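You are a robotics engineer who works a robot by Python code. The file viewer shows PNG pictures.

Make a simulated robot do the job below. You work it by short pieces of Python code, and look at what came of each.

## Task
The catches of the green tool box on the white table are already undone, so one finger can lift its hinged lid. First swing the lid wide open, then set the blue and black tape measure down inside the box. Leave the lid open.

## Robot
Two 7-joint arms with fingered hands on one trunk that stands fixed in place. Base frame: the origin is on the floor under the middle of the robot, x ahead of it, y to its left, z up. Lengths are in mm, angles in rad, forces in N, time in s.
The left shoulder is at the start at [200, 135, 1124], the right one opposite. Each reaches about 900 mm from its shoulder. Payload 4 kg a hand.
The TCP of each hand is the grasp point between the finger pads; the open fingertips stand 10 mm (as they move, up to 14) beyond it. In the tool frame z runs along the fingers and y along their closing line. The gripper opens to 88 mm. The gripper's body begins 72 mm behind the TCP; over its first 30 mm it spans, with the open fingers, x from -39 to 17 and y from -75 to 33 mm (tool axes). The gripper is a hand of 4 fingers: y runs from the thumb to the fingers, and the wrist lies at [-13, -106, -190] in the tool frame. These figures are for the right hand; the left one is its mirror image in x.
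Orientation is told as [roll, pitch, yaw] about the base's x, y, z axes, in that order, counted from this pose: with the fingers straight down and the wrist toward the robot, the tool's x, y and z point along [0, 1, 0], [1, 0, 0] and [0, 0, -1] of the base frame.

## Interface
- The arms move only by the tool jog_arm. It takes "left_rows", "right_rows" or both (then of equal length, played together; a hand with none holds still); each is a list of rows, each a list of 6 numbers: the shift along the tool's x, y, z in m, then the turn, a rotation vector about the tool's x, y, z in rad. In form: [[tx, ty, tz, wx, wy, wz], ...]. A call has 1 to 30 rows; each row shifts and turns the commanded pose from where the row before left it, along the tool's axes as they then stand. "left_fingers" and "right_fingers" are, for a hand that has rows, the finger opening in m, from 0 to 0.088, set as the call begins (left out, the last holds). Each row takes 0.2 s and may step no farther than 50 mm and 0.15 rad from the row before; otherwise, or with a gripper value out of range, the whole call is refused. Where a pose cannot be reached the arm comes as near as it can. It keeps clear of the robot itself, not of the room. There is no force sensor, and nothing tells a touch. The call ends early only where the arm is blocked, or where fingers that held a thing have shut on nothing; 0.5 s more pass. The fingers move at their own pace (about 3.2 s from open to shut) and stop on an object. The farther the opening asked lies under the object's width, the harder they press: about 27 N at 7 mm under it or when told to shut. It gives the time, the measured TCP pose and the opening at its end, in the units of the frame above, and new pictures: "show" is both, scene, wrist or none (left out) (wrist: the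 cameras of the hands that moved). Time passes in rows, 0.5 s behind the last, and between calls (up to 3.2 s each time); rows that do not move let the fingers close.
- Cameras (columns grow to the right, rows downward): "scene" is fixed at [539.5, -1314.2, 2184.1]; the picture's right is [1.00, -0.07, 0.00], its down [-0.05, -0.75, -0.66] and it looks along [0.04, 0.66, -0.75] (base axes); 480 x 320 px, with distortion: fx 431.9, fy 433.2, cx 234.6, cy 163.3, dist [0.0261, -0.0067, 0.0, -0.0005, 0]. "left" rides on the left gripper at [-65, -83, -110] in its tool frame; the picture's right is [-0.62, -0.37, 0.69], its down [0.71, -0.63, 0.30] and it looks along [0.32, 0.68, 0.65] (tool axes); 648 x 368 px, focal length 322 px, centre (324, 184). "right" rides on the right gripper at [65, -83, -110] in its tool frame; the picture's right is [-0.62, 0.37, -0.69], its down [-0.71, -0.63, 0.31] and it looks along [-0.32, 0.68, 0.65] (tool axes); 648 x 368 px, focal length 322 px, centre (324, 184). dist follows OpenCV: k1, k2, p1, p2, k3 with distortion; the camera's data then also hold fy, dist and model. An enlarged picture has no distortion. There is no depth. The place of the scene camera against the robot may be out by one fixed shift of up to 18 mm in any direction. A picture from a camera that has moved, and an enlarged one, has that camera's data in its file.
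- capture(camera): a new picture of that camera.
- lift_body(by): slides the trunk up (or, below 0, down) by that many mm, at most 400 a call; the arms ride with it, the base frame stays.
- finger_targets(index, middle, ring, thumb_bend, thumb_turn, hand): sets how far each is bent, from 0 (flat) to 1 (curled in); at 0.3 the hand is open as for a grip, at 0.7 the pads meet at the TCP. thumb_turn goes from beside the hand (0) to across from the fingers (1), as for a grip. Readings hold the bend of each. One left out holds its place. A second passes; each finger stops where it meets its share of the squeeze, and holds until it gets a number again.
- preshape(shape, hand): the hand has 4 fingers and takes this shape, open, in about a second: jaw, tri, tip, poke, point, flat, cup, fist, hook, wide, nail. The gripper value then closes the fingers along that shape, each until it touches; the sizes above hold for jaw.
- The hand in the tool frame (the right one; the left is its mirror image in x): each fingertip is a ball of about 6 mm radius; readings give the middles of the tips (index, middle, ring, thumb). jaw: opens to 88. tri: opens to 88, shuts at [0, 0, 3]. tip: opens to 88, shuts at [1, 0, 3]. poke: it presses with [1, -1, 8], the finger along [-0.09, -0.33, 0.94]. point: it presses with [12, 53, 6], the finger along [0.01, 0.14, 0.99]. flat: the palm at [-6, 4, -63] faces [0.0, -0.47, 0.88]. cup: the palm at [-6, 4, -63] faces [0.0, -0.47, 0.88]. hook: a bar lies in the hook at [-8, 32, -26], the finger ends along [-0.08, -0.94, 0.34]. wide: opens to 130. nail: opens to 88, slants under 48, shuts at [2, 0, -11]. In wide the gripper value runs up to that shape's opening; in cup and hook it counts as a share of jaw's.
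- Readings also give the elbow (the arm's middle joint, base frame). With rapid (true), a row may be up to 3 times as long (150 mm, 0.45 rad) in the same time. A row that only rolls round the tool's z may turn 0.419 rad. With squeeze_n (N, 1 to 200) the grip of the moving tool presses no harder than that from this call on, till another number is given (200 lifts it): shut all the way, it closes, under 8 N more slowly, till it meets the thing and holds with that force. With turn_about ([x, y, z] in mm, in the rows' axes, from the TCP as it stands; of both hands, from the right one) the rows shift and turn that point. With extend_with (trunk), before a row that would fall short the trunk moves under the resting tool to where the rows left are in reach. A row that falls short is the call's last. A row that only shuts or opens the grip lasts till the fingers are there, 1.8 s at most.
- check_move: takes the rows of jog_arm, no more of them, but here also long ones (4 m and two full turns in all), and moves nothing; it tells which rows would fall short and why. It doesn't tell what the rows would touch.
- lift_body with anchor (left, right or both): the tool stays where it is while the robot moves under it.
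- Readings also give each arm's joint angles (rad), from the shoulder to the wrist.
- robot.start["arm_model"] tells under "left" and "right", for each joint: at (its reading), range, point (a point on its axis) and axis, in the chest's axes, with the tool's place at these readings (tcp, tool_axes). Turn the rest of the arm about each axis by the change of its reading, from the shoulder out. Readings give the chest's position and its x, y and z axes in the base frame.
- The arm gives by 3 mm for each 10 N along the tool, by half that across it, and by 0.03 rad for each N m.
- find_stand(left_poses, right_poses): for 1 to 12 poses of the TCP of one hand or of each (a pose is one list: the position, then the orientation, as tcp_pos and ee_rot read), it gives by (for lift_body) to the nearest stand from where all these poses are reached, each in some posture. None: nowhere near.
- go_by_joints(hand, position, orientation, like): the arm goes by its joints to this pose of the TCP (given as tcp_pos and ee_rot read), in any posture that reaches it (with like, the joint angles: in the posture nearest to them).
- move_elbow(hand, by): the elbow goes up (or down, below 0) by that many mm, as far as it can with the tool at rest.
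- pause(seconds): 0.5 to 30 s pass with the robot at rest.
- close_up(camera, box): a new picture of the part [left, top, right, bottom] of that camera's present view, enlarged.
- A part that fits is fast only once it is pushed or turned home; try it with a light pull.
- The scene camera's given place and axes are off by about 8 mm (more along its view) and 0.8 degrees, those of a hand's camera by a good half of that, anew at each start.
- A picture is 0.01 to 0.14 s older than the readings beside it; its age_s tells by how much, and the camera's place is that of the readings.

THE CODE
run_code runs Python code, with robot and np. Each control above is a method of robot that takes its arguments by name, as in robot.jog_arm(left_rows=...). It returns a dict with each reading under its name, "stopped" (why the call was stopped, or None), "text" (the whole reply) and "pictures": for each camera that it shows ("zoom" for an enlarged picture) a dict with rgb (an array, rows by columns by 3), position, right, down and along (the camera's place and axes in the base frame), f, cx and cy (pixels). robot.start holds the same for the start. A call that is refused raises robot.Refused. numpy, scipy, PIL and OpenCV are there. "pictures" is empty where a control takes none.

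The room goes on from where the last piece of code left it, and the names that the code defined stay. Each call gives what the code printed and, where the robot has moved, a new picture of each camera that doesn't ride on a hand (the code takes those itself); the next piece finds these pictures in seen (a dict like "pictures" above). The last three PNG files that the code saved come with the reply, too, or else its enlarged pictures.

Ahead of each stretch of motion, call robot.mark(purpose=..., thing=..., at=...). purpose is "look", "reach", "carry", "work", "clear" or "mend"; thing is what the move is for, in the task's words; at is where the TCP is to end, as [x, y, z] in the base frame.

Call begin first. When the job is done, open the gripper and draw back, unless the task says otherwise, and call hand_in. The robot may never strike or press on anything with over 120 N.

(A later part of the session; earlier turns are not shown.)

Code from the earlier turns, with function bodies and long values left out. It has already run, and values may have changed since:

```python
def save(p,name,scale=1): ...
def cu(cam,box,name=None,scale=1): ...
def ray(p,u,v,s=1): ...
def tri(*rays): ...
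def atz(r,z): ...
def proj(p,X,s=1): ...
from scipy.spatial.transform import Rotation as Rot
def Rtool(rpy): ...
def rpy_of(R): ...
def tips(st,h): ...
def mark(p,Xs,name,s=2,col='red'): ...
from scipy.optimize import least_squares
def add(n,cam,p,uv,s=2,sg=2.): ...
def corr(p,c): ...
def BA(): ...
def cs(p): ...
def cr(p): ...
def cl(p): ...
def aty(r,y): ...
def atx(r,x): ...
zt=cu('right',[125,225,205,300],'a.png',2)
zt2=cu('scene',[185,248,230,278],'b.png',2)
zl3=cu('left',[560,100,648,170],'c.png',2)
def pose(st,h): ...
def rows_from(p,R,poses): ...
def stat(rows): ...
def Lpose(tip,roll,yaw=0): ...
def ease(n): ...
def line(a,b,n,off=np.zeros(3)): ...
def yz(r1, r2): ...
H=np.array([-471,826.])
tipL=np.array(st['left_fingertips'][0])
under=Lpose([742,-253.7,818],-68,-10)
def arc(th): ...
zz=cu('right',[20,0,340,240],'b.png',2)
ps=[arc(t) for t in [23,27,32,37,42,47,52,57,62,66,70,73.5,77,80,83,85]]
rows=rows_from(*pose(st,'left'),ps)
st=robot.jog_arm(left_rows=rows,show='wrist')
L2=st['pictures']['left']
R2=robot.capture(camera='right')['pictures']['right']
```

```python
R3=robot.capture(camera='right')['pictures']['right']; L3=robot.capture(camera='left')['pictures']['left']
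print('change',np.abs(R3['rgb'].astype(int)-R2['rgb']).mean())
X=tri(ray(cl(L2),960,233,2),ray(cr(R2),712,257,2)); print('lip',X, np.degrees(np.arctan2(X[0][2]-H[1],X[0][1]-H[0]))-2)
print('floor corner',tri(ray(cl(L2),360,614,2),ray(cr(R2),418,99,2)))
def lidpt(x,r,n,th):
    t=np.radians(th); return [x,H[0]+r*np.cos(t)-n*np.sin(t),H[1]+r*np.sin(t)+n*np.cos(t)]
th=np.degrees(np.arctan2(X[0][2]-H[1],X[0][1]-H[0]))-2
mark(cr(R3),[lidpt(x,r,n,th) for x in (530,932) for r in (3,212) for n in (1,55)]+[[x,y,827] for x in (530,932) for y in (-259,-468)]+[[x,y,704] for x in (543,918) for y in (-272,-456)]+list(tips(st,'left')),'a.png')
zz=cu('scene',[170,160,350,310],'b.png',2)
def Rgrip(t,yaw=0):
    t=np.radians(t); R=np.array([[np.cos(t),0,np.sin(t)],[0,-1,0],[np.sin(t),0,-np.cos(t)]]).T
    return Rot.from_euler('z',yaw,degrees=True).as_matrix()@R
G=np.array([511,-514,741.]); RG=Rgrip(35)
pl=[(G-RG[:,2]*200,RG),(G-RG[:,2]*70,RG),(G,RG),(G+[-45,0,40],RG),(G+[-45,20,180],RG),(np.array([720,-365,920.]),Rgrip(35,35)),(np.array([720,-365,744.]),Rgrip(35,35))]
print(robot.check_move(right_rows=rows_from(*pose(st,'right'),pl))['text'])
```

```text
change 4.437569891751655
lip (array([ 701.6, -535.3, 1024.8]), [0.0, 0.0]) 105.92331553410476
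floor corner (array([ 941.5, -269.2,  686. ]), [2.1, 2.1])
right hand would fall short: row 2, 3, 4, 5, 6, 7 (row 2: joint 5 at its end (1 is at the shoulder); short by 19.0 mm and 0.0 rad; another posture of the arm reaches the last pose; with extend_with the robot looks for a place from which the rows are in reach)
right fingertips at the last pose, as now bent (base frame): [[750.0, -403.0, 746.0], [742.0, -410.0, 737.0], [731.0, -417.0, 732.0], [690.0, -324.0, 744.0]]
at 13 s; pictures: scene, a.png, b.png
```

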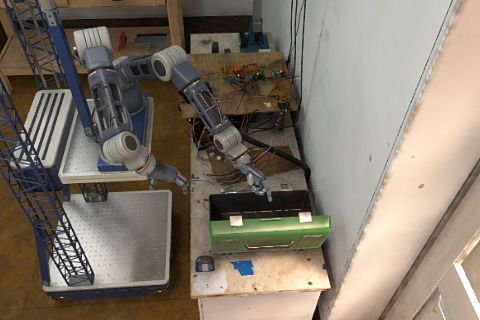

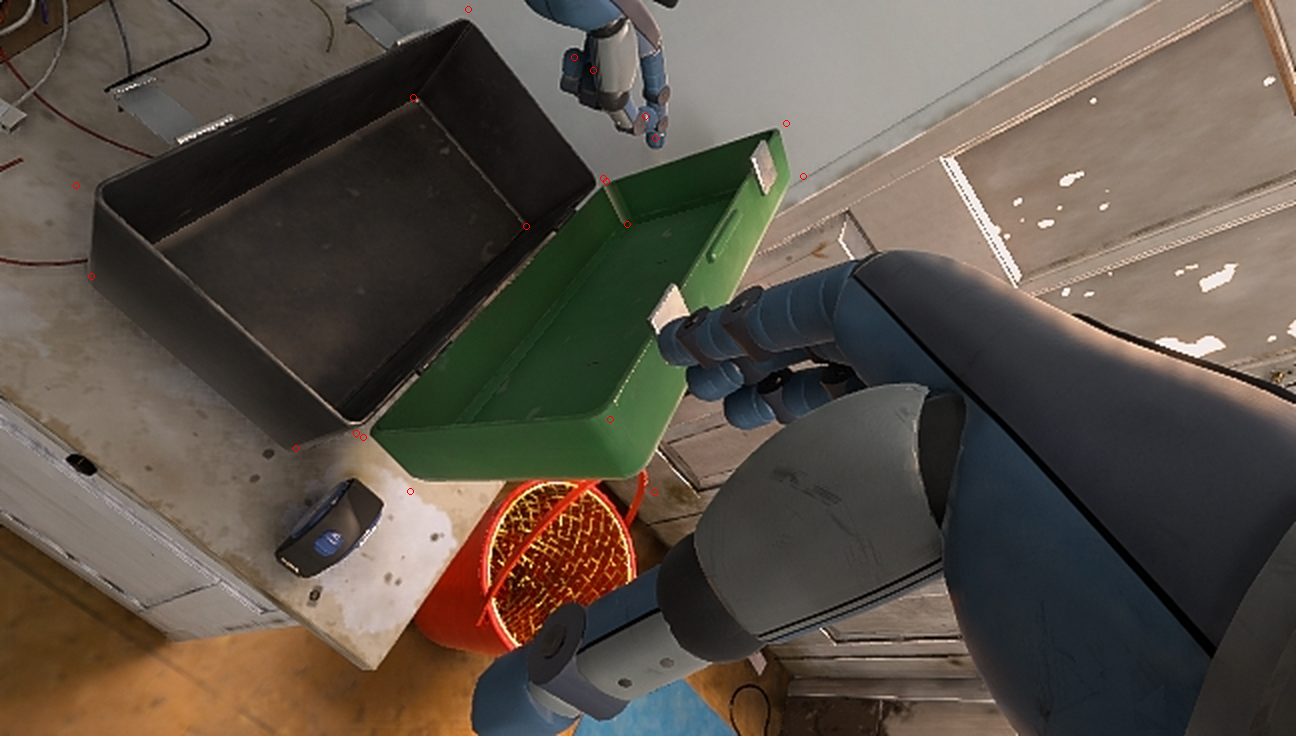

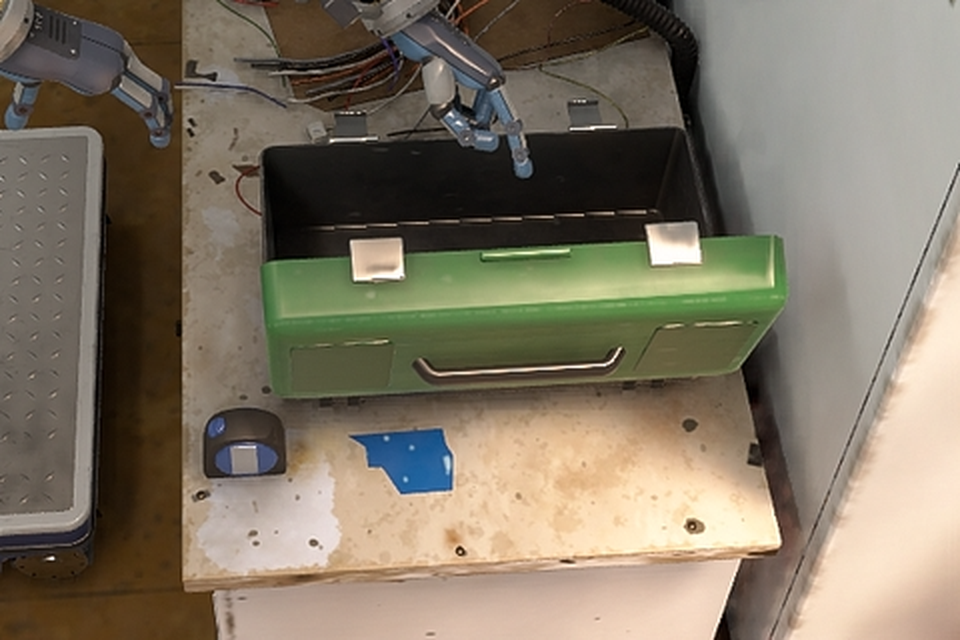

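```python
AM=robot.start['arm_model']
def fk(h,q,chest=None,allp=False):
    m=AM[h]; R=np.eye(3); t=np.zeros(3); pts_=[]
    for i in range(7):
        p=np.array(m['point'][i]); a=np.array(m['axis'][i]); a=a/np.linalg.norm(a)
        pts_.append(R@p+t)
        Q=Rot.from_rotvec(a*(q[i]-m['at'][i])).as_matrix()
        t=R@(p-Q@p)+t; R=R@Q
    c=np.array(st['chest position'] if chest is None else chest); A=np.array(st['chest axes']).T
    P_=c+A@(R@np.array(m['tcp'])+t); RR=A@R@np.array(m['tool_axes']).T
    return (P_,RR,[c+A@x for x in pts_]) if allp else (P_,RR)
def ik(h,p,R,q0,w=np.array([1,1,3,1,.5,.5,.5])):
    lo,hi=np.array(AM[h]['range']).T
    def f(q):
        a,B=fk(h,q); return np.r_[a-p,300*Rot.from_matrix(B.T@R).as_rotvec(),w*(q-q0)]
    s=least_squares(f,np.clip(q0,lo+.01,hi-.01),bounds=(lo,hi)); return s.x,np.linalg.norm(s.fun[:6])
print(fk('left',st['left_joint angles'])[0],st['left_tcp_pos'])
q0=np.array(st['right_joint angles'])
for t_,yw in [(35,35),(40,35),(45,35)]:
    RG=Rgrip(t_)
    pl=[(G-RG[:,2]*200,RG),(G-RG[:,2]*70,RG),(G,RG),(G+[-45,0,40],RG),(G+[-45,20,180],RG),(np.array([720,-365,920.]),Rgrip(t_,yw)),(np.array([720,-365,744.]),Rgrip(t_,yw))]
    q=np.array([1.2,1.2,-.1,2,0,-.8,-.5])
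    print(t_)
    for p,R in pl:
        q,e=ik('right',p,R,q); a=fk('right',q,allp=True)[2]; print(q.round(2),round(e,1),a[3].round(),a[5].round())
```

```text
[ 687.2302 -433.728  1017.6868] [688.4, -434.3, 1015.0]
35
[ 1.23  0.71 -0.07  2.48 -0.39 -0.92  0.89] 0.0 [ 286. -384. 1374.] [ 277. -408. 1053.]
[ 1.02  1.06 -0.05  2.26 -0.14 -1.04  0.88] 0.0 [ 374. -419. 1267.] [ 352. -408.  947.]
[ 0.92  1.23 -0.04  2.08 -0.04 -1.03  0.9 ] 0.0 [ 412. -417. 1210.] [ 392. -408.  889.]
[ 1.03  1.12 -0.05  2.23 -0.15 -1.07  0.88] 0.0 [ 374. -428. 1249.] [ 347. -408.  929.]
[ 1.    0.66 -0.05  2.47 -0.15 -0.84  0.9 ] 0.0 [ 333. -346. 1388.] [ 347. -388. 1069.]
[ 0.53  0.77  0.    2.03 -0.33 -0.53  1.  ] 0.0 [ 440. -275. 1358.] [ 562. -347. 1068.]
[ 0.53  1.24 -0.    1.81 -0.24 -0.77  0.89] 0.0 [ 505. -313. 1207.] [ 562. -347.  892.]
40
[ 1.31  0.79 -0.08  2.48 -0.5  -1.05  0.93] 0.0 [ 269. -408. 1353.] [ 251. -408. 1032.]
[ 1.06  1.11 -0.05  2.26 -0.22 -1.14  0.94] 0.0 [ 363. -433. 1252.] [ 334. -408.  932.]
[ 0.95  1.26 -0.04  2.08 -0.11 -1.12  0.96] 0.0 [ 404. -425. 1199.] [ 379. -408.  878.]
[ 1.06  1.15 -0.05  2.23 -0.22 -1.16  0.94] 0.0 [ 366. -437. 1237.] [ 334. -408.  918.]
[ 1.04  0.69 -0.05  2.48 -0.23 -0.95  0.98] 0.0 [ 330. -359. 1379.] [ 334. -388. 1058.]
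[ 0.56  0.79 -0.    2.04 -0.41 -0.63  1.1 ] 0.0 [ 440. -285. 1351.] [ 551. -354. 1057.]
[ 0.55  1.27 -0.    1.81 -0.32 -0.85  0.98] 0.0 [ 502. -322. 1198.] [ 551. -354.  881.]
45
[ 1.39  0.87 -0.09  2.46 -0.6  -1.17  0.96] 0.0 [ 251. -431. 1328.] [ 226. -408. 1008.]
[ 1.11  1.16 -0.05  2.24 -0.3  -1.24  0.99] 0.0 [ 352. -445. 1234.] [ 318. -408.  916.]
[ 0.98  1.3  -0.03  2.07 -0.18 -1.2   1.02] 0.0 [ 397. -433. 1186.] [ 368. -408.  866.]
[ 1.1   1.19 -0.05  2.22 -0.29 -1.24  0.99] 0.0 [ 358. -446. 1224.] [ 323. -408.  906.]
[ 1.07  0.73 -0.05  2.49 -0.3  -1.05  1.04] 0.0 [ 327. -372. 1368.] [ 323. -388. 1046.]
[ 0.58  0.82 -0.    2.05 -0.48 -0.73  1.18] 0.0 [ 441. -294. 1344.] [ 542. -360. 1045.]
[ 0.58  1.3  -0.    1.8  -0.39 -0.93  1.05] 0.0 [ 499. -331. 1187.] [ 542. -360.  869.]
at 13 s; pictures: none, as the robot has not moved
```

```python
RG=Rgrip(37); G=np.array([511,-514,741.])
pre=(G-RG[:,2]*85,RG)
q1,e=ik('right',*pre,np.array([1.05,1.05,-.09,2.26,-.14,-1.04,.88])); print(q1,e)
N=22
p0,Rr0=pose(st,'right'); f0=fk('right',q0)
path=[]
for s_ in ease(N):
    p,R=fk('right',q0+(q1-q0)*s_)
    R=Rot.from_matrix(R).as_matrix()
    path.append((p+(1-s_)*(p0-f0[0]),R))
    ext=np.array([p+R@v for v in [[-39,62,9],[20,62,9],[0,-57,9],[85,-83,-100]]])
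    print(round(s_,2),p.round(),ext[:,0].max().round(),ext[:,2].min().round())
path[-1]=pre
rr=rows_from(p0,Rr0,path); print(stat(rr))
Lend=(np.array([650,-30,1170.]),Rtool([-.35,0,0]))
lr=rows_from(*pose(st,'left'),line(pose(st,'left'),Lend,16))+[[0]*6]*(N-16); print(stat(lr))
rest=[(G,RG),(G+[-45,0,40],RG),(G+[-45,20,170],RG),(np.array([720,-365,910.]),Rgrip(37,35)),(np.array([720,-365,744.]),Rgrip(37,35))]
print(robot.check_move(right_rows=rows_from(p0,Rr0,path+rest),left_rows=lr+[[0]*6]*len(rest))['text'])
```

```text
[ 1.0265  1.0479 -0.0851  2.2915 -0.2034 -1.0859  0.9396] 0.00015542634309410018
0.01 [ 414. -486. 1149.] 476.0 1138.0
0.04 [ 410. -492. 1132.] 473.0 1118.0
0.09 [ 403. -503. 1106.] 467.0 1087.0
0.14 [ 396. -513. 1079.] 459.0 1056.0
0.19 [ 390. -523. 1052.] 450.0 1028.0
0.24 [ 384. -532. 1027.] 442.0 1002.0
0.29 [ 378. -540. 1004.] 434.0 977.0
0.35 [ 375. -548.  981.] 427.0 954.0
0.4 [ 372. -555.  960.] 421.0 933.0
0.45 [ 371. -561.  940.] 423.0 915.0
0.5 [ 372. -566.  921.] 430.0 899.0
0.55 [ 375. -569.  904.] 437.0 884.0
0.6 [ 380. -571.  887.] 443.0 872.0
0.65 [ 387. -572.  872.] 449.0 860.0
0.71 [ 395. -570.  858.] 455.0 847.0
0.76 [ 405. -566.  846.] 460.0 834.0
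0.81 [ 416. -559.  835.] 465.0 821.0
0.86 [ 428. -550.  825.] 468.0 808.0
0.91 [ 440. -539.  817.] 470.0 796.0
0.96 [ 451. -526.  812.] 474.0 786.0
0.99 [ 457. -518.  810.] 479.0 780.0
1.0 [ 460. -514.  809.] 481.0 778.0
(22, np.float64(30.296804532758145), np.float64(0.14491395809142602))
(22, np.float64(32.439780046604), np.float64(0.028704730788369354))
every row is in reach
left fingertips at the last pose, as now bent (base frame): [[703.0, -41.0, 1176.0], [644.0, -6.0, 1214.0], [642.0, 8.0, 1214.0], [676.0, -36.0, 1198.0]]
right fingertips at the last pose, as now bent (base frame): [[750.0, -403.0, 746.0], [742.0, -410.0, 737.0], [731.0, -417.0, 731.0], [690.0, -324.0, 744.0]]
at 13 s; pictures: scene
```

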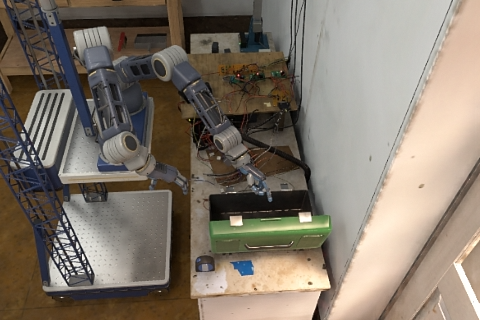

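```python
robot.mark(purpose='reach',thing='blue and black tape measure',at=[float(v) for v in G])
st=robot.jog_arm(right_rows=rr,left_rows=lr,right_fingers=0.066,show='wrist'); print(st['text'])
R4=st['pictures']['right']; L4=st['pictures']['left']
mark(cr(R4),[[508,-497,734],[508,-499,767],[473,-499,701],[542,-499,701],[488,-513,764],G+[0,17,0]],'a.png')
zz=cu('scene',[140,190,290,300]); mark(cs(zz),tips(st,'right'),'b.png')
save(L4,'c.png')
```

```text
clock: 18.2
left_tcp_pos: [651.7, -31.8, 1171.1]
left_ee_rot: [-0.348, -0.001, -0.001]
left_finger_gap: 0.0
left_shape: point
left_bend: [0.29, 1.0, 1.0, 0.99, 0.87]
left_fingertips: [[-12.2, 53.0, 0.2], [8.4, -6.0, -48.5], [21.4, -8.1, -52.3], [-14.7, 26.1, -21.8]]
left_joint angles: [0.494, 0.101, 0.796, 2.046, 0.091, 0.309, 0.312]
left_elbow: [267.8, 140.7, 1480.4]
right_tcp_pos: [459.3, -513.4, 810.2]
right_ee_rot: [0.647, 0.001, -1.572]
right_finger_gap: 64.5
right_shape: jaw
right_bend: [0.4, 0.4, 0.4, 0.42, 0.99]
right_fingertips: [[4.4, 39.3, 3.5], [-9.2, 39.1, 3.3], [-22.9, 39.2, 0.1], [-0.1, -39.0, 2.5]]
right_joint angles: [1.836, 1.3, 0.728, 2.302, 0.03, -1.004, -0.063]
right_elbow: [134.1, -482.3, 1190.1]
left joints allow a turn about the tool's z of: [0.0, 0.0]
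right joints allow a turn about the tool's z of: [4.014, -5.76]
trunk travel left (down, up): [-579.0, 191.0]
chest position: [201.3, -0.4, 1123.7]
chest axes: [[1.0, 0.0, -0.001], [0.0, 1.0, 0.0005], [0.001, -0.0005, 1.0]]
at 18 s; pictures: scene, a.png, b.png, c.png
```

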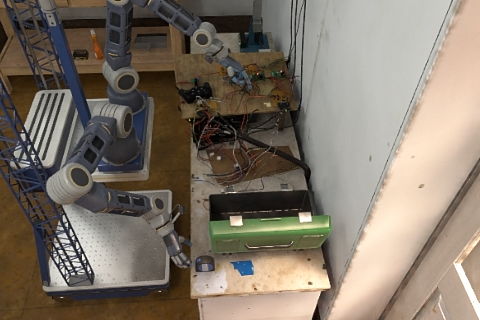

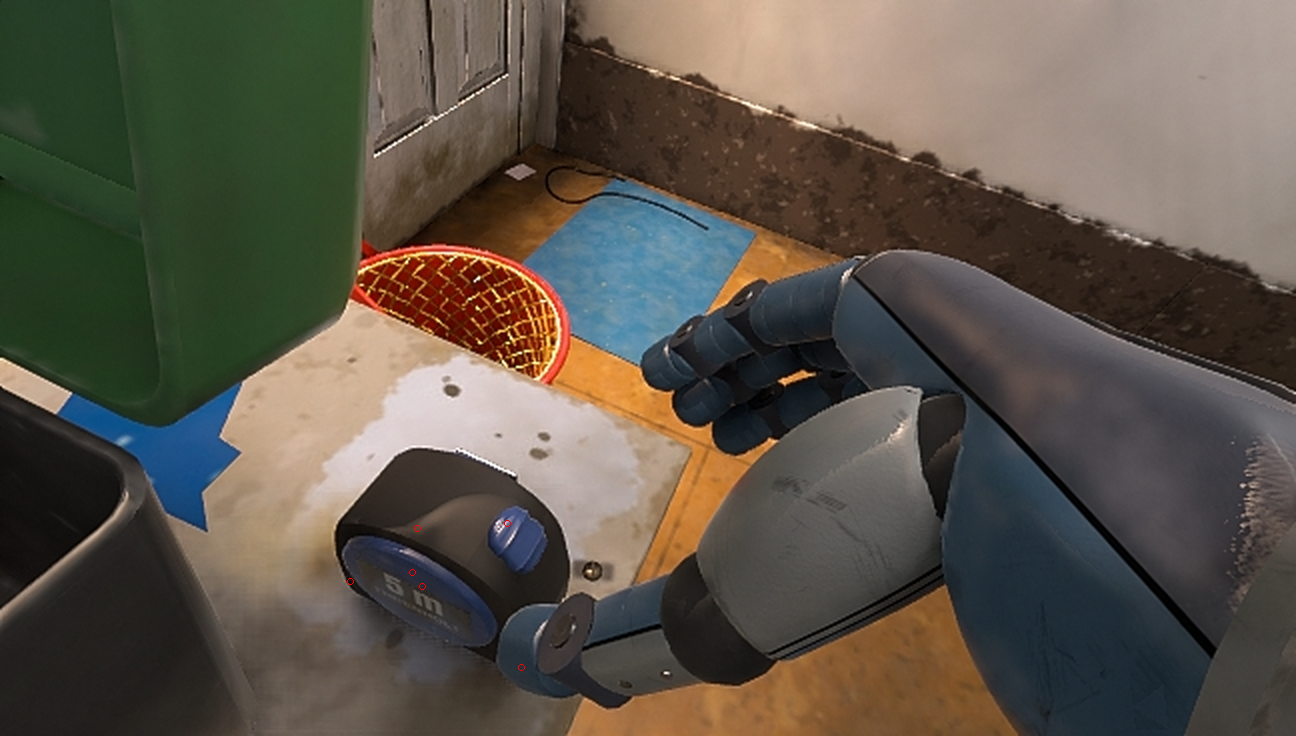

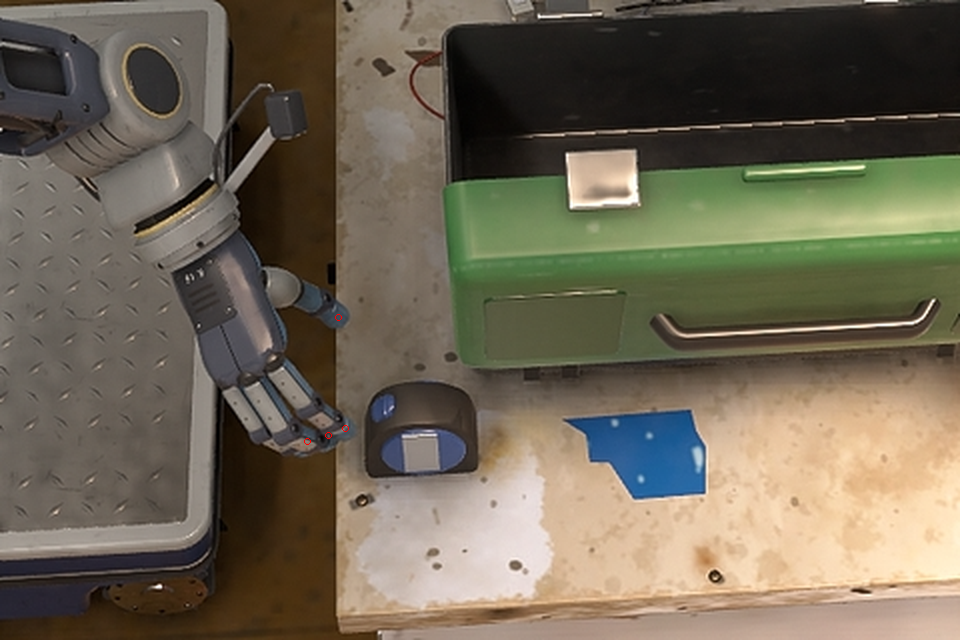

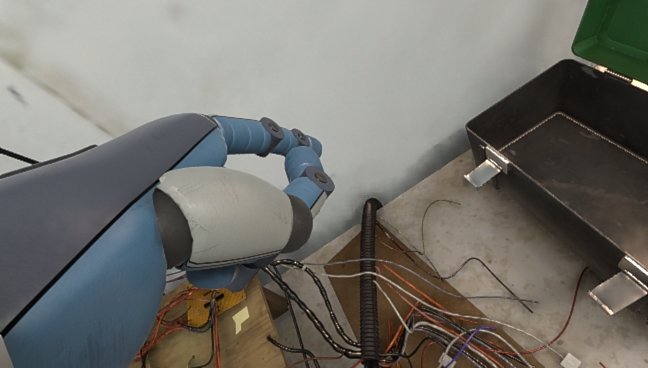

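```python
for n,uv in [('T_3',(592,570)),('T_7',(451,390)),('T_8',(544,437)),('T_9',(539,454))]: add(n,'right',R4,uv)
C,P,zlid,ztab,s=BA(); print(zlid,ztab,s.cost)
a=tri(ray(cs(zt2),358,356,2),ray(cr(zt),790,481,2),ray(cr(R4),516,476,2)); b=tri(ray(cs(zt2),485,350,2),ray(cr(zt),884,367,2),ray(cr(R4),459,450,2)); print(a,b)
c=(a[0]+b[0])/2
G=np.array([c[0]+3,c[1]+18.3,ztab+39]); print(G)
assert np.linalg.norm(G-[511,-514,740])<6
rows=rows_from(*pose(st,'right'),line(pose(st,'right'),(G,RG),7)); print(stat(rows))
st=robot.jog_arm(right_rows=rows); print(st['stopped'],st['right_tcp_pos'],st['right_elbow'])
if st['stopped'] is None and np.linalg.norm(np.array(st['right_tcp_pos'])-G)<5:
    st=robot.jog_arm(right_rows=[[0]*6],right_fingers=0.0,squeeze_n=20,show='wrist'); print(st['text'])
    R5=st['pictures']['right']; save(R5,'a.png',2)
zz=cu('scene',[160,220,250,280],'b.png',2)
```

```text
881.2997467596222 700.0954094180934 31.636477629222203
(array([ 496.2, -531.2,  759.9]), [0.5, 0.6, 0.4]) (array([ 517.6, -531.4,  759.5]), [0.7, 0.6, 0.9])
[ 509.9    -513.      739.0954]
(7, np.float64(19.834520477525448), np.float64(0.0004521942164921962))
None [508.3, -514.1, 737.8] [180.9, -496.4, 1117.2]
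clock: 22.4
left_tcp_pos: [651.8, -31.8, 1171.0]
left_ee_rot: [-0.348, -0.001, -0.001]
left_finger_gap: 0.0
left_shape: point
left_bend: [0.29, 1.0, 1.0, 0.99, 0.87]
left_fingertips: [[-12.2, 53.0, 0.2], [8.4, -6.0, -48.5], [21.4, -8.1, -52.3], [-14.7, 26.1, -21.8]]
left_joint angles: [0.496, 0.099, 0.796, 2.044, 0.093, 0.312, 0.312]
left_elbow: [267.8, 140.7, 1480.4]
right_tcp_pos: [508.1, -514.4, 738.0]
right_ee_rot: [0.647, -0.001, -1.57]
right_finger_gap: 25.2
right_shape: jaw
right_bend: [0.59, 0.6, 0.59, 0.56, 1.0]
right_fingertips: [[4.9, 17.3, 2.8], [-8.6, 18.2, 2.7], [-23.3, 17.9, 0.1], [1.1, -21.1, 2.5]]
right_joint angles: [1.686, 1.506, 0.696, 2.093, 0.012, -1.047, -0.072]
right_elbow: [180.9, -496.4, 1117.2]
right joints allow a turn about the tool's z of: [4.538, -5.76]
trunk travel left (down, up): [-579.0, 191.0]
chest position: [201.2, -0.8, 1121.9]
chest axes: [[1.0, 0.0, -0.0011], [0.0, 1.0, 0.0005], [0.0011, -0.0005, 1.0]]
at 22 s; pictures: scene, a.png, b.png
```

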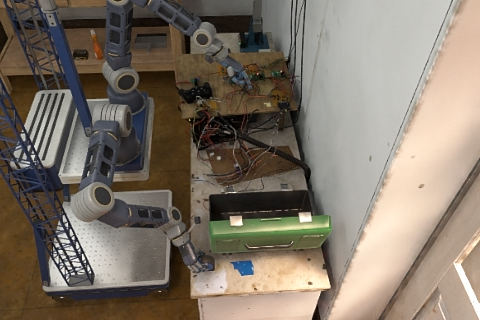

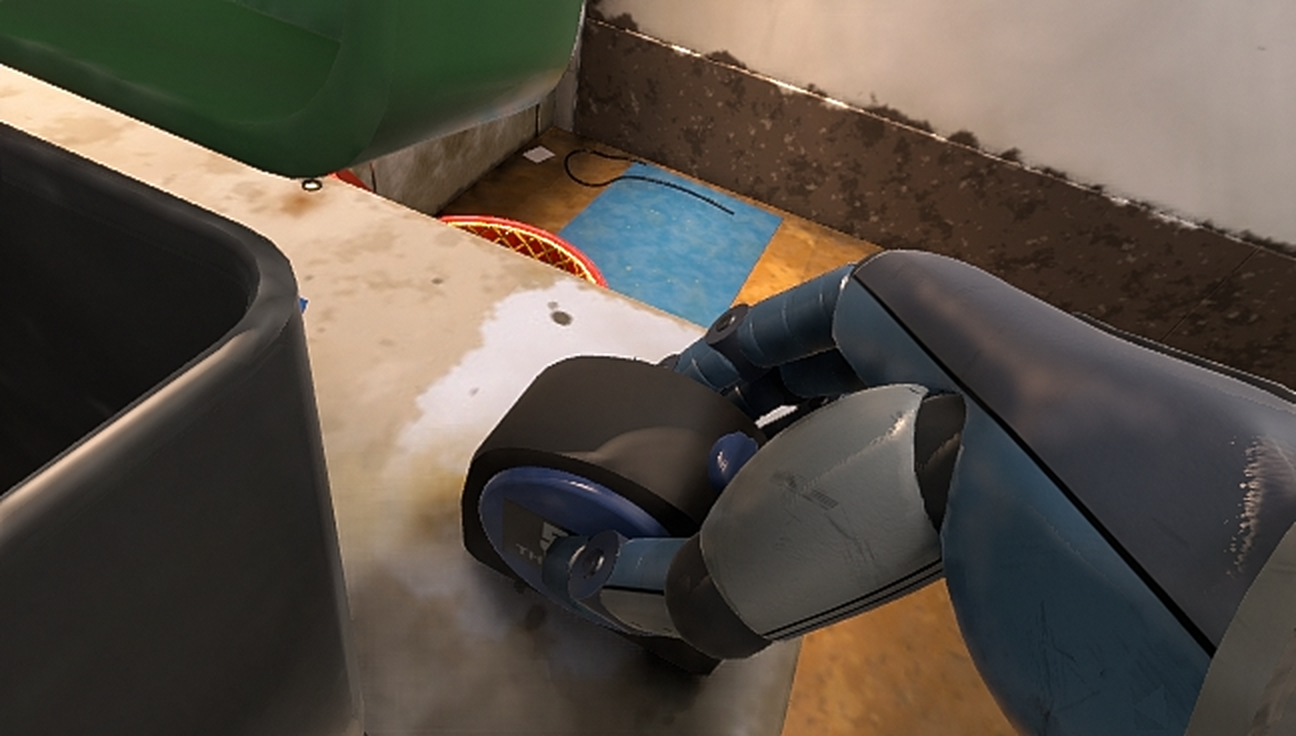

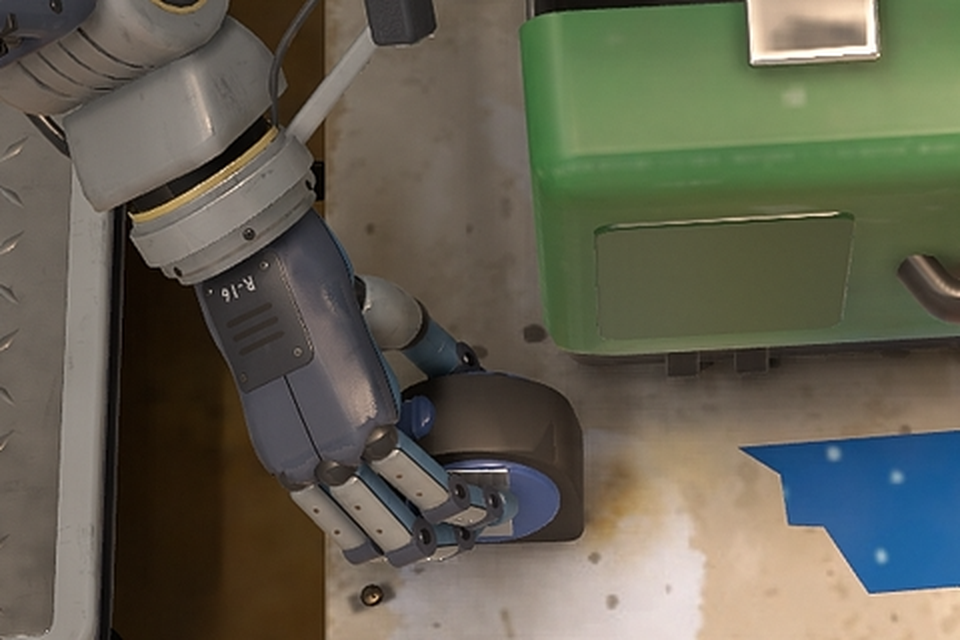

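```python
from scipy.interpolate import CubicSpline
pg,Rg=pose(st,'right'); stG=st
W=np.array([pg,[496,-514,754],[470,-505,790],[462,-460,850],[490,-400,893],[580,-372,905],[690,-365,893],[745,-365,850],[755,-365,795]],float)
d=np.r_[0,np.cumsum(np.linalg.norm(np.diff(W,axis=0),axis=1))]
sp=CubicSpline(d,W)
ps=[]
for s_ in ease(24)*d[-1]:
    u=np.clip((s_-d[2])/(d[6]-d[2]),0,1); ps.append((sp(s_),Rgrip(37,33*(3*u*u-2*u**3))))
rows=rows_from(pg,Rg,ps); print(stat(rows))
ck=robot.check_move(right_rows=rows_from(pg,Rg,ps+[(np.array([755,-365,740.]),ps[-1][1])]))['text']; print(ck)
if ck.startswith('every'):
    robot.mark(purpose='carry',thing='blue and black tape measure',at=[755,-365,742])
    st=robot.jog_arm(right_rows=rows,show='wrist'); print(st['stopped'],st['right_tcp_pos'],st['right_elbow'],st['right_finger_gap'])
    R6=st['pictures']['right']; save(R6,'a.png',2)
    L6=robot.capture(camera='left')['pictures']['left']
    zl6=cu('left',[440,30,648,300],'b.png',2)
    zz=cu('scene',[170,140,350,290],'c.png',2)
```

```text
(24, np.float64(27.502351844669878), np.float64(0.06154220237911784))
right hand would fall short: row 9, 10, 11 (row 9: joint 4 at its end (1 is at the shoulder); short by 24.0 mm and 0.052 rad; another posture of the arm reaches the last pose; with extend_with the robot looks for a place from which the rows are in reach)
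right fingertips at the last pose, as now bent (base frame): [[769.0, -376.0, 741.0], [760.0, -382.0, 732.0], [749.0, -390.0, 726.0], [745.0, -346.0, 739.0]]
at 22 s; pictures: scene
```

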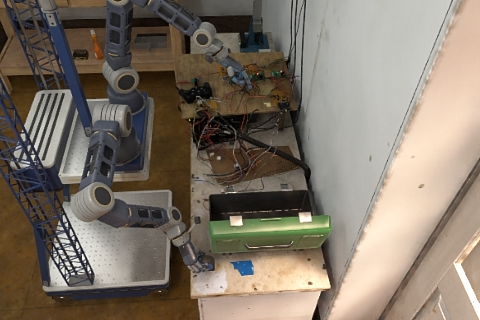

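```python
W=np.array([pg,[497,-514,754],[475,-510,790],[472,-496,845],[482,-465,877],[512,-422,887],[575,-392,890],[690,-368,885],[745,-365,846],[755,-365,795]],float)
d=np.r_[0,np.cumsum(np.linalg.norm(np.diff(W,axis=0),axis=1))]
sp=CubicSpline(d,W)
tape=np.array([[x,y,z] for x in np.linspace(471,543,7) for y in (-531,-513,-495) for z in (700,730,767)],float); tapeT=(tape-pg)@Rg
handT=np.array([[x,y,z] for x in (-39,20) for y in (-50,0,45) for z in (-30,-60,-90)]+[[65+a,-83+b,-115+c] for a in (-18,18) for b in (-18,18) for c in (-18,18)],float)
def dbox(X,lo,hi): return np.linalg.norm(np.maximum(0,np.maximum(np.array(lo)-X,X-np.array(hi))),axis=1).min()
def clear(X):
    t=np.radians(106); Y=X[:,1]-H[0]; Z=X[:,2]-H[1]
    XL=np.c_[X[:,0],Y*np.cos(t)+Z*np.sin(t),-Y*np.sin(t)+Z*np.cos(t)]
    return round(dbox(XL,[530,0,0],[932,215,56])),round(min(dbox(X,[530,-469,700],[543,-259,827]),dbox(X,[530,-469,700],[932,-456,827]),dbox(X,[530,-272,700],[932,-255,827])))
ps=[]
for s_ in ease(24)*d[-1]:
    u=np.clip((s_-d[1])/(d[6]-25-d[1]),0,1); p,R=sp(s_),Rgrip(37,33*(3*u*u-2*u**3)); ps.append((p,R))
    print(p.round(),clear(p+tapeT@R.T),clear(p+handT@R.T),np.linalg.norm(p+R@[-13,-106,-190]-[200,-135,1122]).round())
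rows=rows_from(pg,Rg,ps); print(stat(rows))
ck=robot.check_move(right_rows=rows_from(pg,Rg,ps+[(np.array([755,-365,740.]),ps[-1][1])]))['text']; print(ck)
```

```text
[ 505. -514.  743.] (39, 26) (37, 27) 403.0
[ 497. -514.  754.] (28, 26) (42, 35) 393.0
[ 484. -512.  772.] (15, 26) (48, 49) 377.0
[ 474. -509.  794.] (21, 30) (58, 61) 361.0
[ 470. -505.  818.] (23, 30) (58, 73) 349.0
[ 472. -498.  842.] (21, 28) (52, 84) 339.0
[ 475. -484.  862.] (17, 22) (44, 92) 330.0
[ 482. -465.  877.] (12, 15) (34, 99) 321.0
[ 493. -444.  884.] (28, 19) (23, 92) 314.0
[ 509. -425.  887.] (39, 22) (32, 76) 312.0
[ 528. -410.  888.] (41, 23) (24, 65) 315.0
[ 550. -400.  889.] (42, 24) (24, 62) 321.0
[ 574. -392.  890.] (50, 25) (26, 63) 329.0
[ 598. -385.  892.] (57, 30) (33, 65) 340.0
[ 623. -379.  893.] (63, 47) (39, 67) 353.0
[ 647. -374.  893.] (68, 55) (44, 69) 369.0
[ 670. -370.  890.] (71, 57) (47, 67) 386.0
[ 694. -368.  884.] (72, 57) (48, 62) 405.0
[ 717. -366.  872.] (71, 56) (46, 53) 425.0
[ 736. -365.  857.] (72, 57) (43, 40) 445.0
[ 750. -365.  837.] (72, 57) (37, 29) 462.0
[ 756. -365.  816.] (74, 57) (32, 22) 474.0
[ 756. -365.  801.] (72, 57) (28, 17) 480.0
[ 755. -365.  795.] (72, 57) (26, 17) 481.0
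(24, np.float64(25.193734822316586), np.float64(0.08611935672451654))
every row is in reach
right fingertips at the last pose, as now bent (base frame): [[769.0, -376.0, 740.0], [760.0, -383.0, 732.0], [749.0, -390.0, 726.0], [745.0, -346.0, 739.0]]
at 22 s; pictures: scene
```

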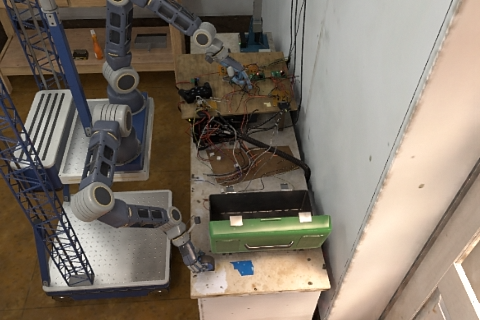

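```python
W=np.array([pg,[496,-514,753],[473,-510,790],[468,-496,845],[477,-465,879],[510,-422,888],[575,-390,890],[690,-364,885],[745,-359,846],[755,-358,785]],float)
d=np.r_[0,np.cumsum(np.linalg.norm(np.diff(W,axis=0),axis=1))]; sp=CubicSpline(d,W)
ps=[]
for s_ in ease(24)*d[-1]:
    u=np.clip((s_-d[1])/(d[6]-25-d[1]),0,1); ps.append((sp(s_),Rgrip(37,33*(3*u*u-2*u**3))))
rows=rows_from(pg,Rg,ps)
ck=robot.check_move(right_rows=rows)['text']; print(ck[:100])
if ck.startswith('every'):
    robot.mark(purpose='carry',thing='blue and black tape measure',at=[755,-358,742])
    st=robot.jog_arm(right_rows=rows,show='wrist'); print(st['stopped'],st['right_tcp_pos'],st['right_elbow'],st['right_finger_gap'])
    R6=st['pictures']['right']; save(R6,'a.png',2)
    zl6=cu('left',[440,30,648,300],'b.png',2)
    zz=cu('scene',[170,140,350,290],'c.png',2)
```

```text
every row is in reach
right fingertips at the last pose, as now bent (base frame): [[769.0, -370.0, 
None [754.8, -357.8, 785.1] [395.8, -435.6, 1164.7] 22.7
at 28 s; pictures: scene, a.png, b.png, c.png
```

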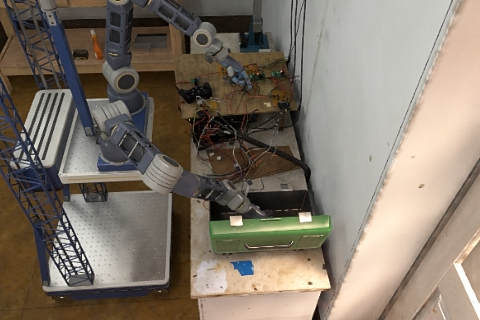

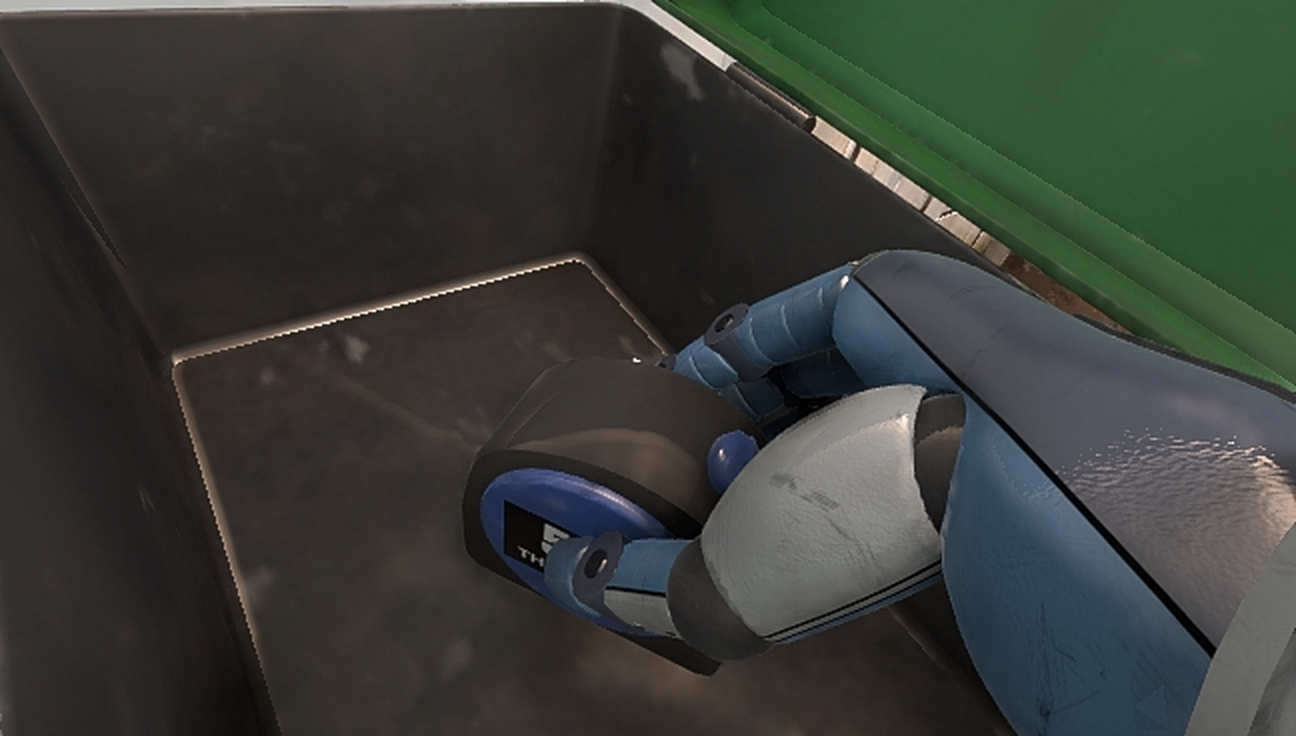

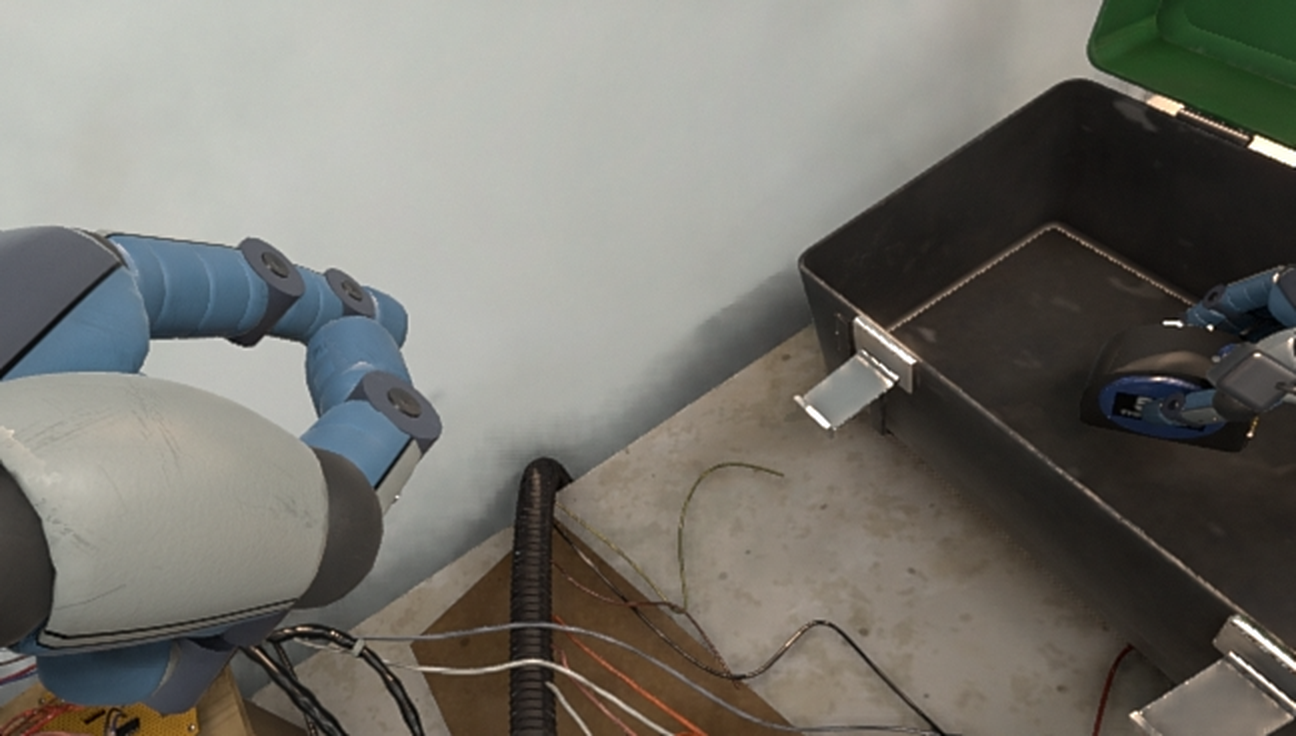

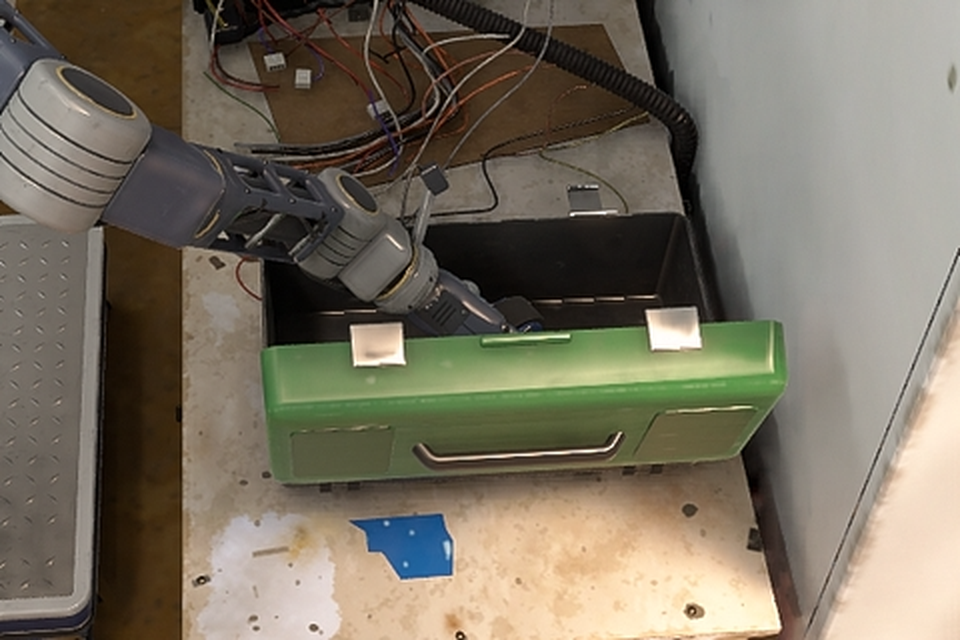

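```python
print(tri(ray(cr(R6),355,348,2),ray(cl(zl6),924,331,2)))
print(tri(ray(cr(R6),580,260,2),ray(cl(zl6),1053,226,2)),tri(ray(cr(R6),174,364,2),ray(cl(L2),360,614,2)))
print(tri(ray(cr(R6),266,376,2),ray(cl(L2),446,592,2)))
print('tape corner',tri(ray(cr(R6),712,674,2),ray(cl(zl6),1238,451,2)),tri(ray(cr(R6),468,558,2),ray(cl(zl6),1082,421,2)))
print('at grasp',atz(ray(cr(R5),712,673,2),ztab))
```

```text
(array([ 909.5, -334.6,  697.1]), [2.4, 2.4])
(array([ 926.4, -457.7,  693.6]), [0.4, 0.4]) (array([ 942.9, -267.3,  683.6]), [1.9, 1.9])
(array([ 976.6, -308.5,  614.6]), [11.3, 11.3])
tape corner (array([ 713.8, -354. ,  762.2]), [1.9, 1.9]) (array([ 774.8, -324.4,  746.7]), [2.1, 2.1])
at grasp [ 473.3 -496.7  700.1]
at 28 s; pictures: none, as the robot has not moved
```

```python
print(yz(ray(cs(zz),610,298,2),ray(cr(R6),225,555,2)),yz(ray(cr(R2),290,169,2),ray(cr(R6),225,555,2)))
print(atx(ray(cr(R6),380,309,2),917))
print(yz(ray(cl(zl6),1120,263,2),ray(cr(R6),630,317,2)))
```

```text
(array([ 870.4, -268.3,  702. ]), array([ 831.4, -268.3,  702. ])) (array([ 754.6, -264.7,  670.6]), array([ 851.6, -264.7,  670.6]))
[ 917.  -348.   705.7]
(array([ 882.5, -470.7,  675.5]), array([ 891.9, -470.7,  675.5]))
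at 28 s; pictures: none, as the robot has not moved
```

```python
p,R=pose(st,'right'); RP=Rgrip(37,33)
ps=[(np.array([755,-358,z],float),RP) for z in (777,765,754,747,743,741)]
st=robot.jog_arm(right_rows=rows_from(p,R,ps),show='wrist'); print(st['stopped'],st['right_tcp_pos'],st['right_ee_rot'],st['right_fingertips'])
save(st['pictures']['right'],'a.png',2)
if st['stopped'] is None and st['right_tcp_pos'][2]<745:
    robot.mark(purpose='clear',thing='blue and black tape measure',at=[660,-340,1000])
    st=robot.jog_arm(right_rows=[[0]*6],right_fingers=0.062,show='wrist'); print(st['stopped'],st['right_tcp_pos'],st['right_finger_gap'])
    R7=st['pictures']['right']; save(R7,'b.png',2)
zz=cu('left',[520,80,648,230],'c.png',2)
```

```text
None [755.7, -357.4, 743.5] [0.646, -0.006, -0.993] [[4.7, 17.1, 4.2], [-9.0, 17.4, 2.7], [-23.3, 17.9, 0.1], [1.2, -21.5, 2.4]]
None [755.0, -357.8, 739.9] 60.8
at 31 s; pictures: scene, a.png, b.png, c.png
```

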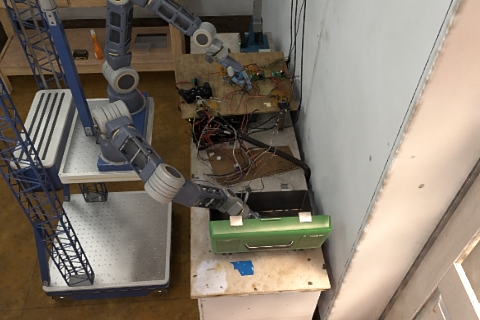

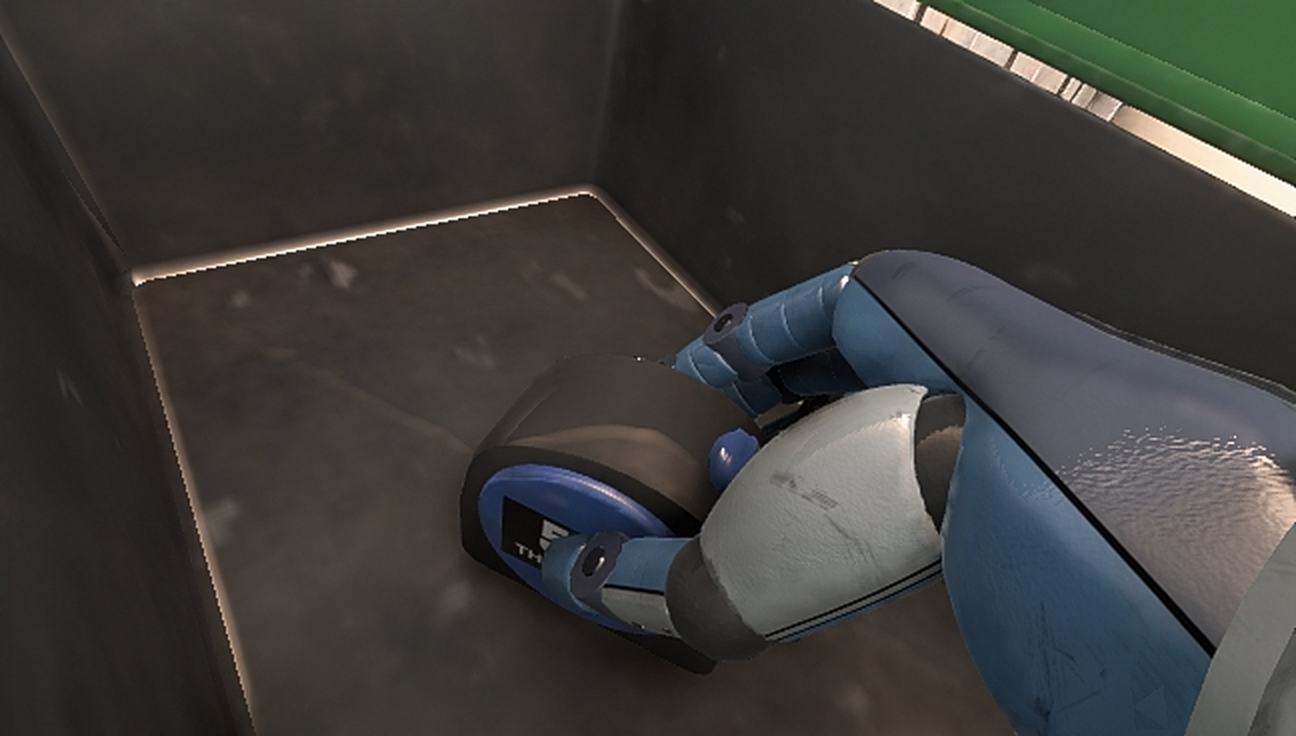

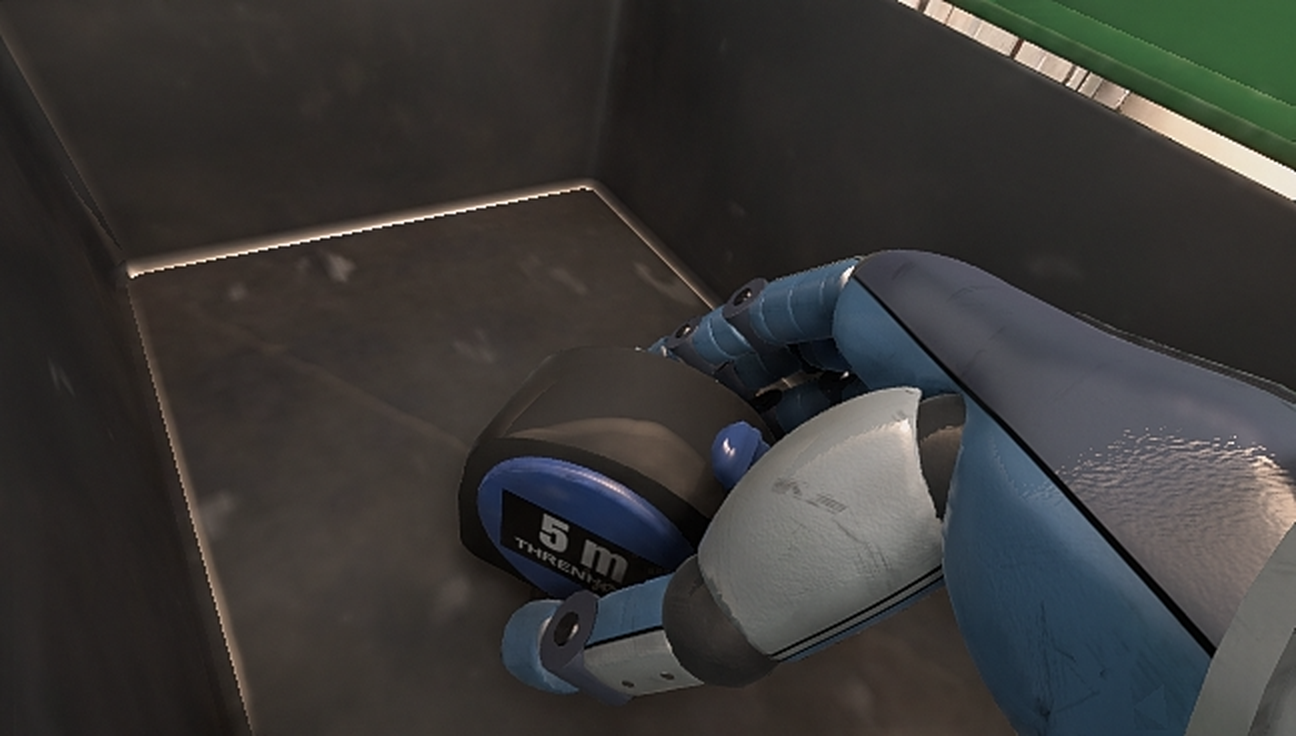

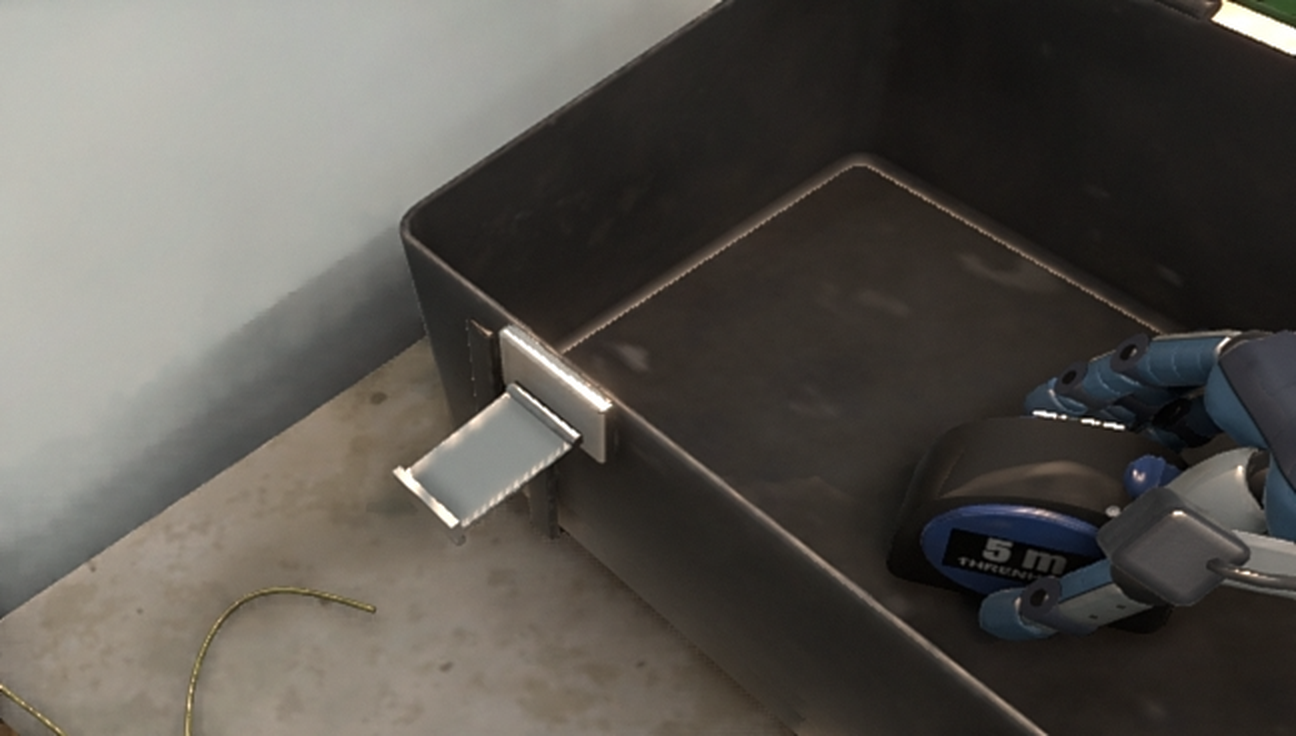

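```python
p,R=pose(st,'right')
W=np.array([p,[747,-363,795],[728,-358,880],[690,-335,1000]],float)
d=np.r_[0,np.cumsum(np.linalg.norm(np.diff(W,axis=0),axis=1))]; sp=CubicSpline(d,W)
rows=rows_from(p,R,[(sp(s_),R) for s_ in ease(11)*d[-1]]); print(stat(rows))
ck=robot.check_move(right_rows=rows)['text']; print(ck[:60])
if ck.startswith('every'):
    robot.mark(purpose='clear',thing='blue and black tape measure',at=[690,-335,1000])
    st=robot.jog_arm(right_rows=rows,show='wrist'); print(st['stopped'],st['right_tcp_pos'])
    save(st['pictures']['right'],'a.png',2)
    zz=cu('left',[440,0,648,300],'b.png',2)
    zz=cu('scene',[170,160,350,310],'c.png',2)
```

```text
(11, np.float64(32.454452908062194), np.float64(0.0))
every row is in reach
right fingertips at the last pose, as 
None [690.7, -335.2, 999.7]
at 34 s; pictures: scene, a.png, b.png, c.png
```

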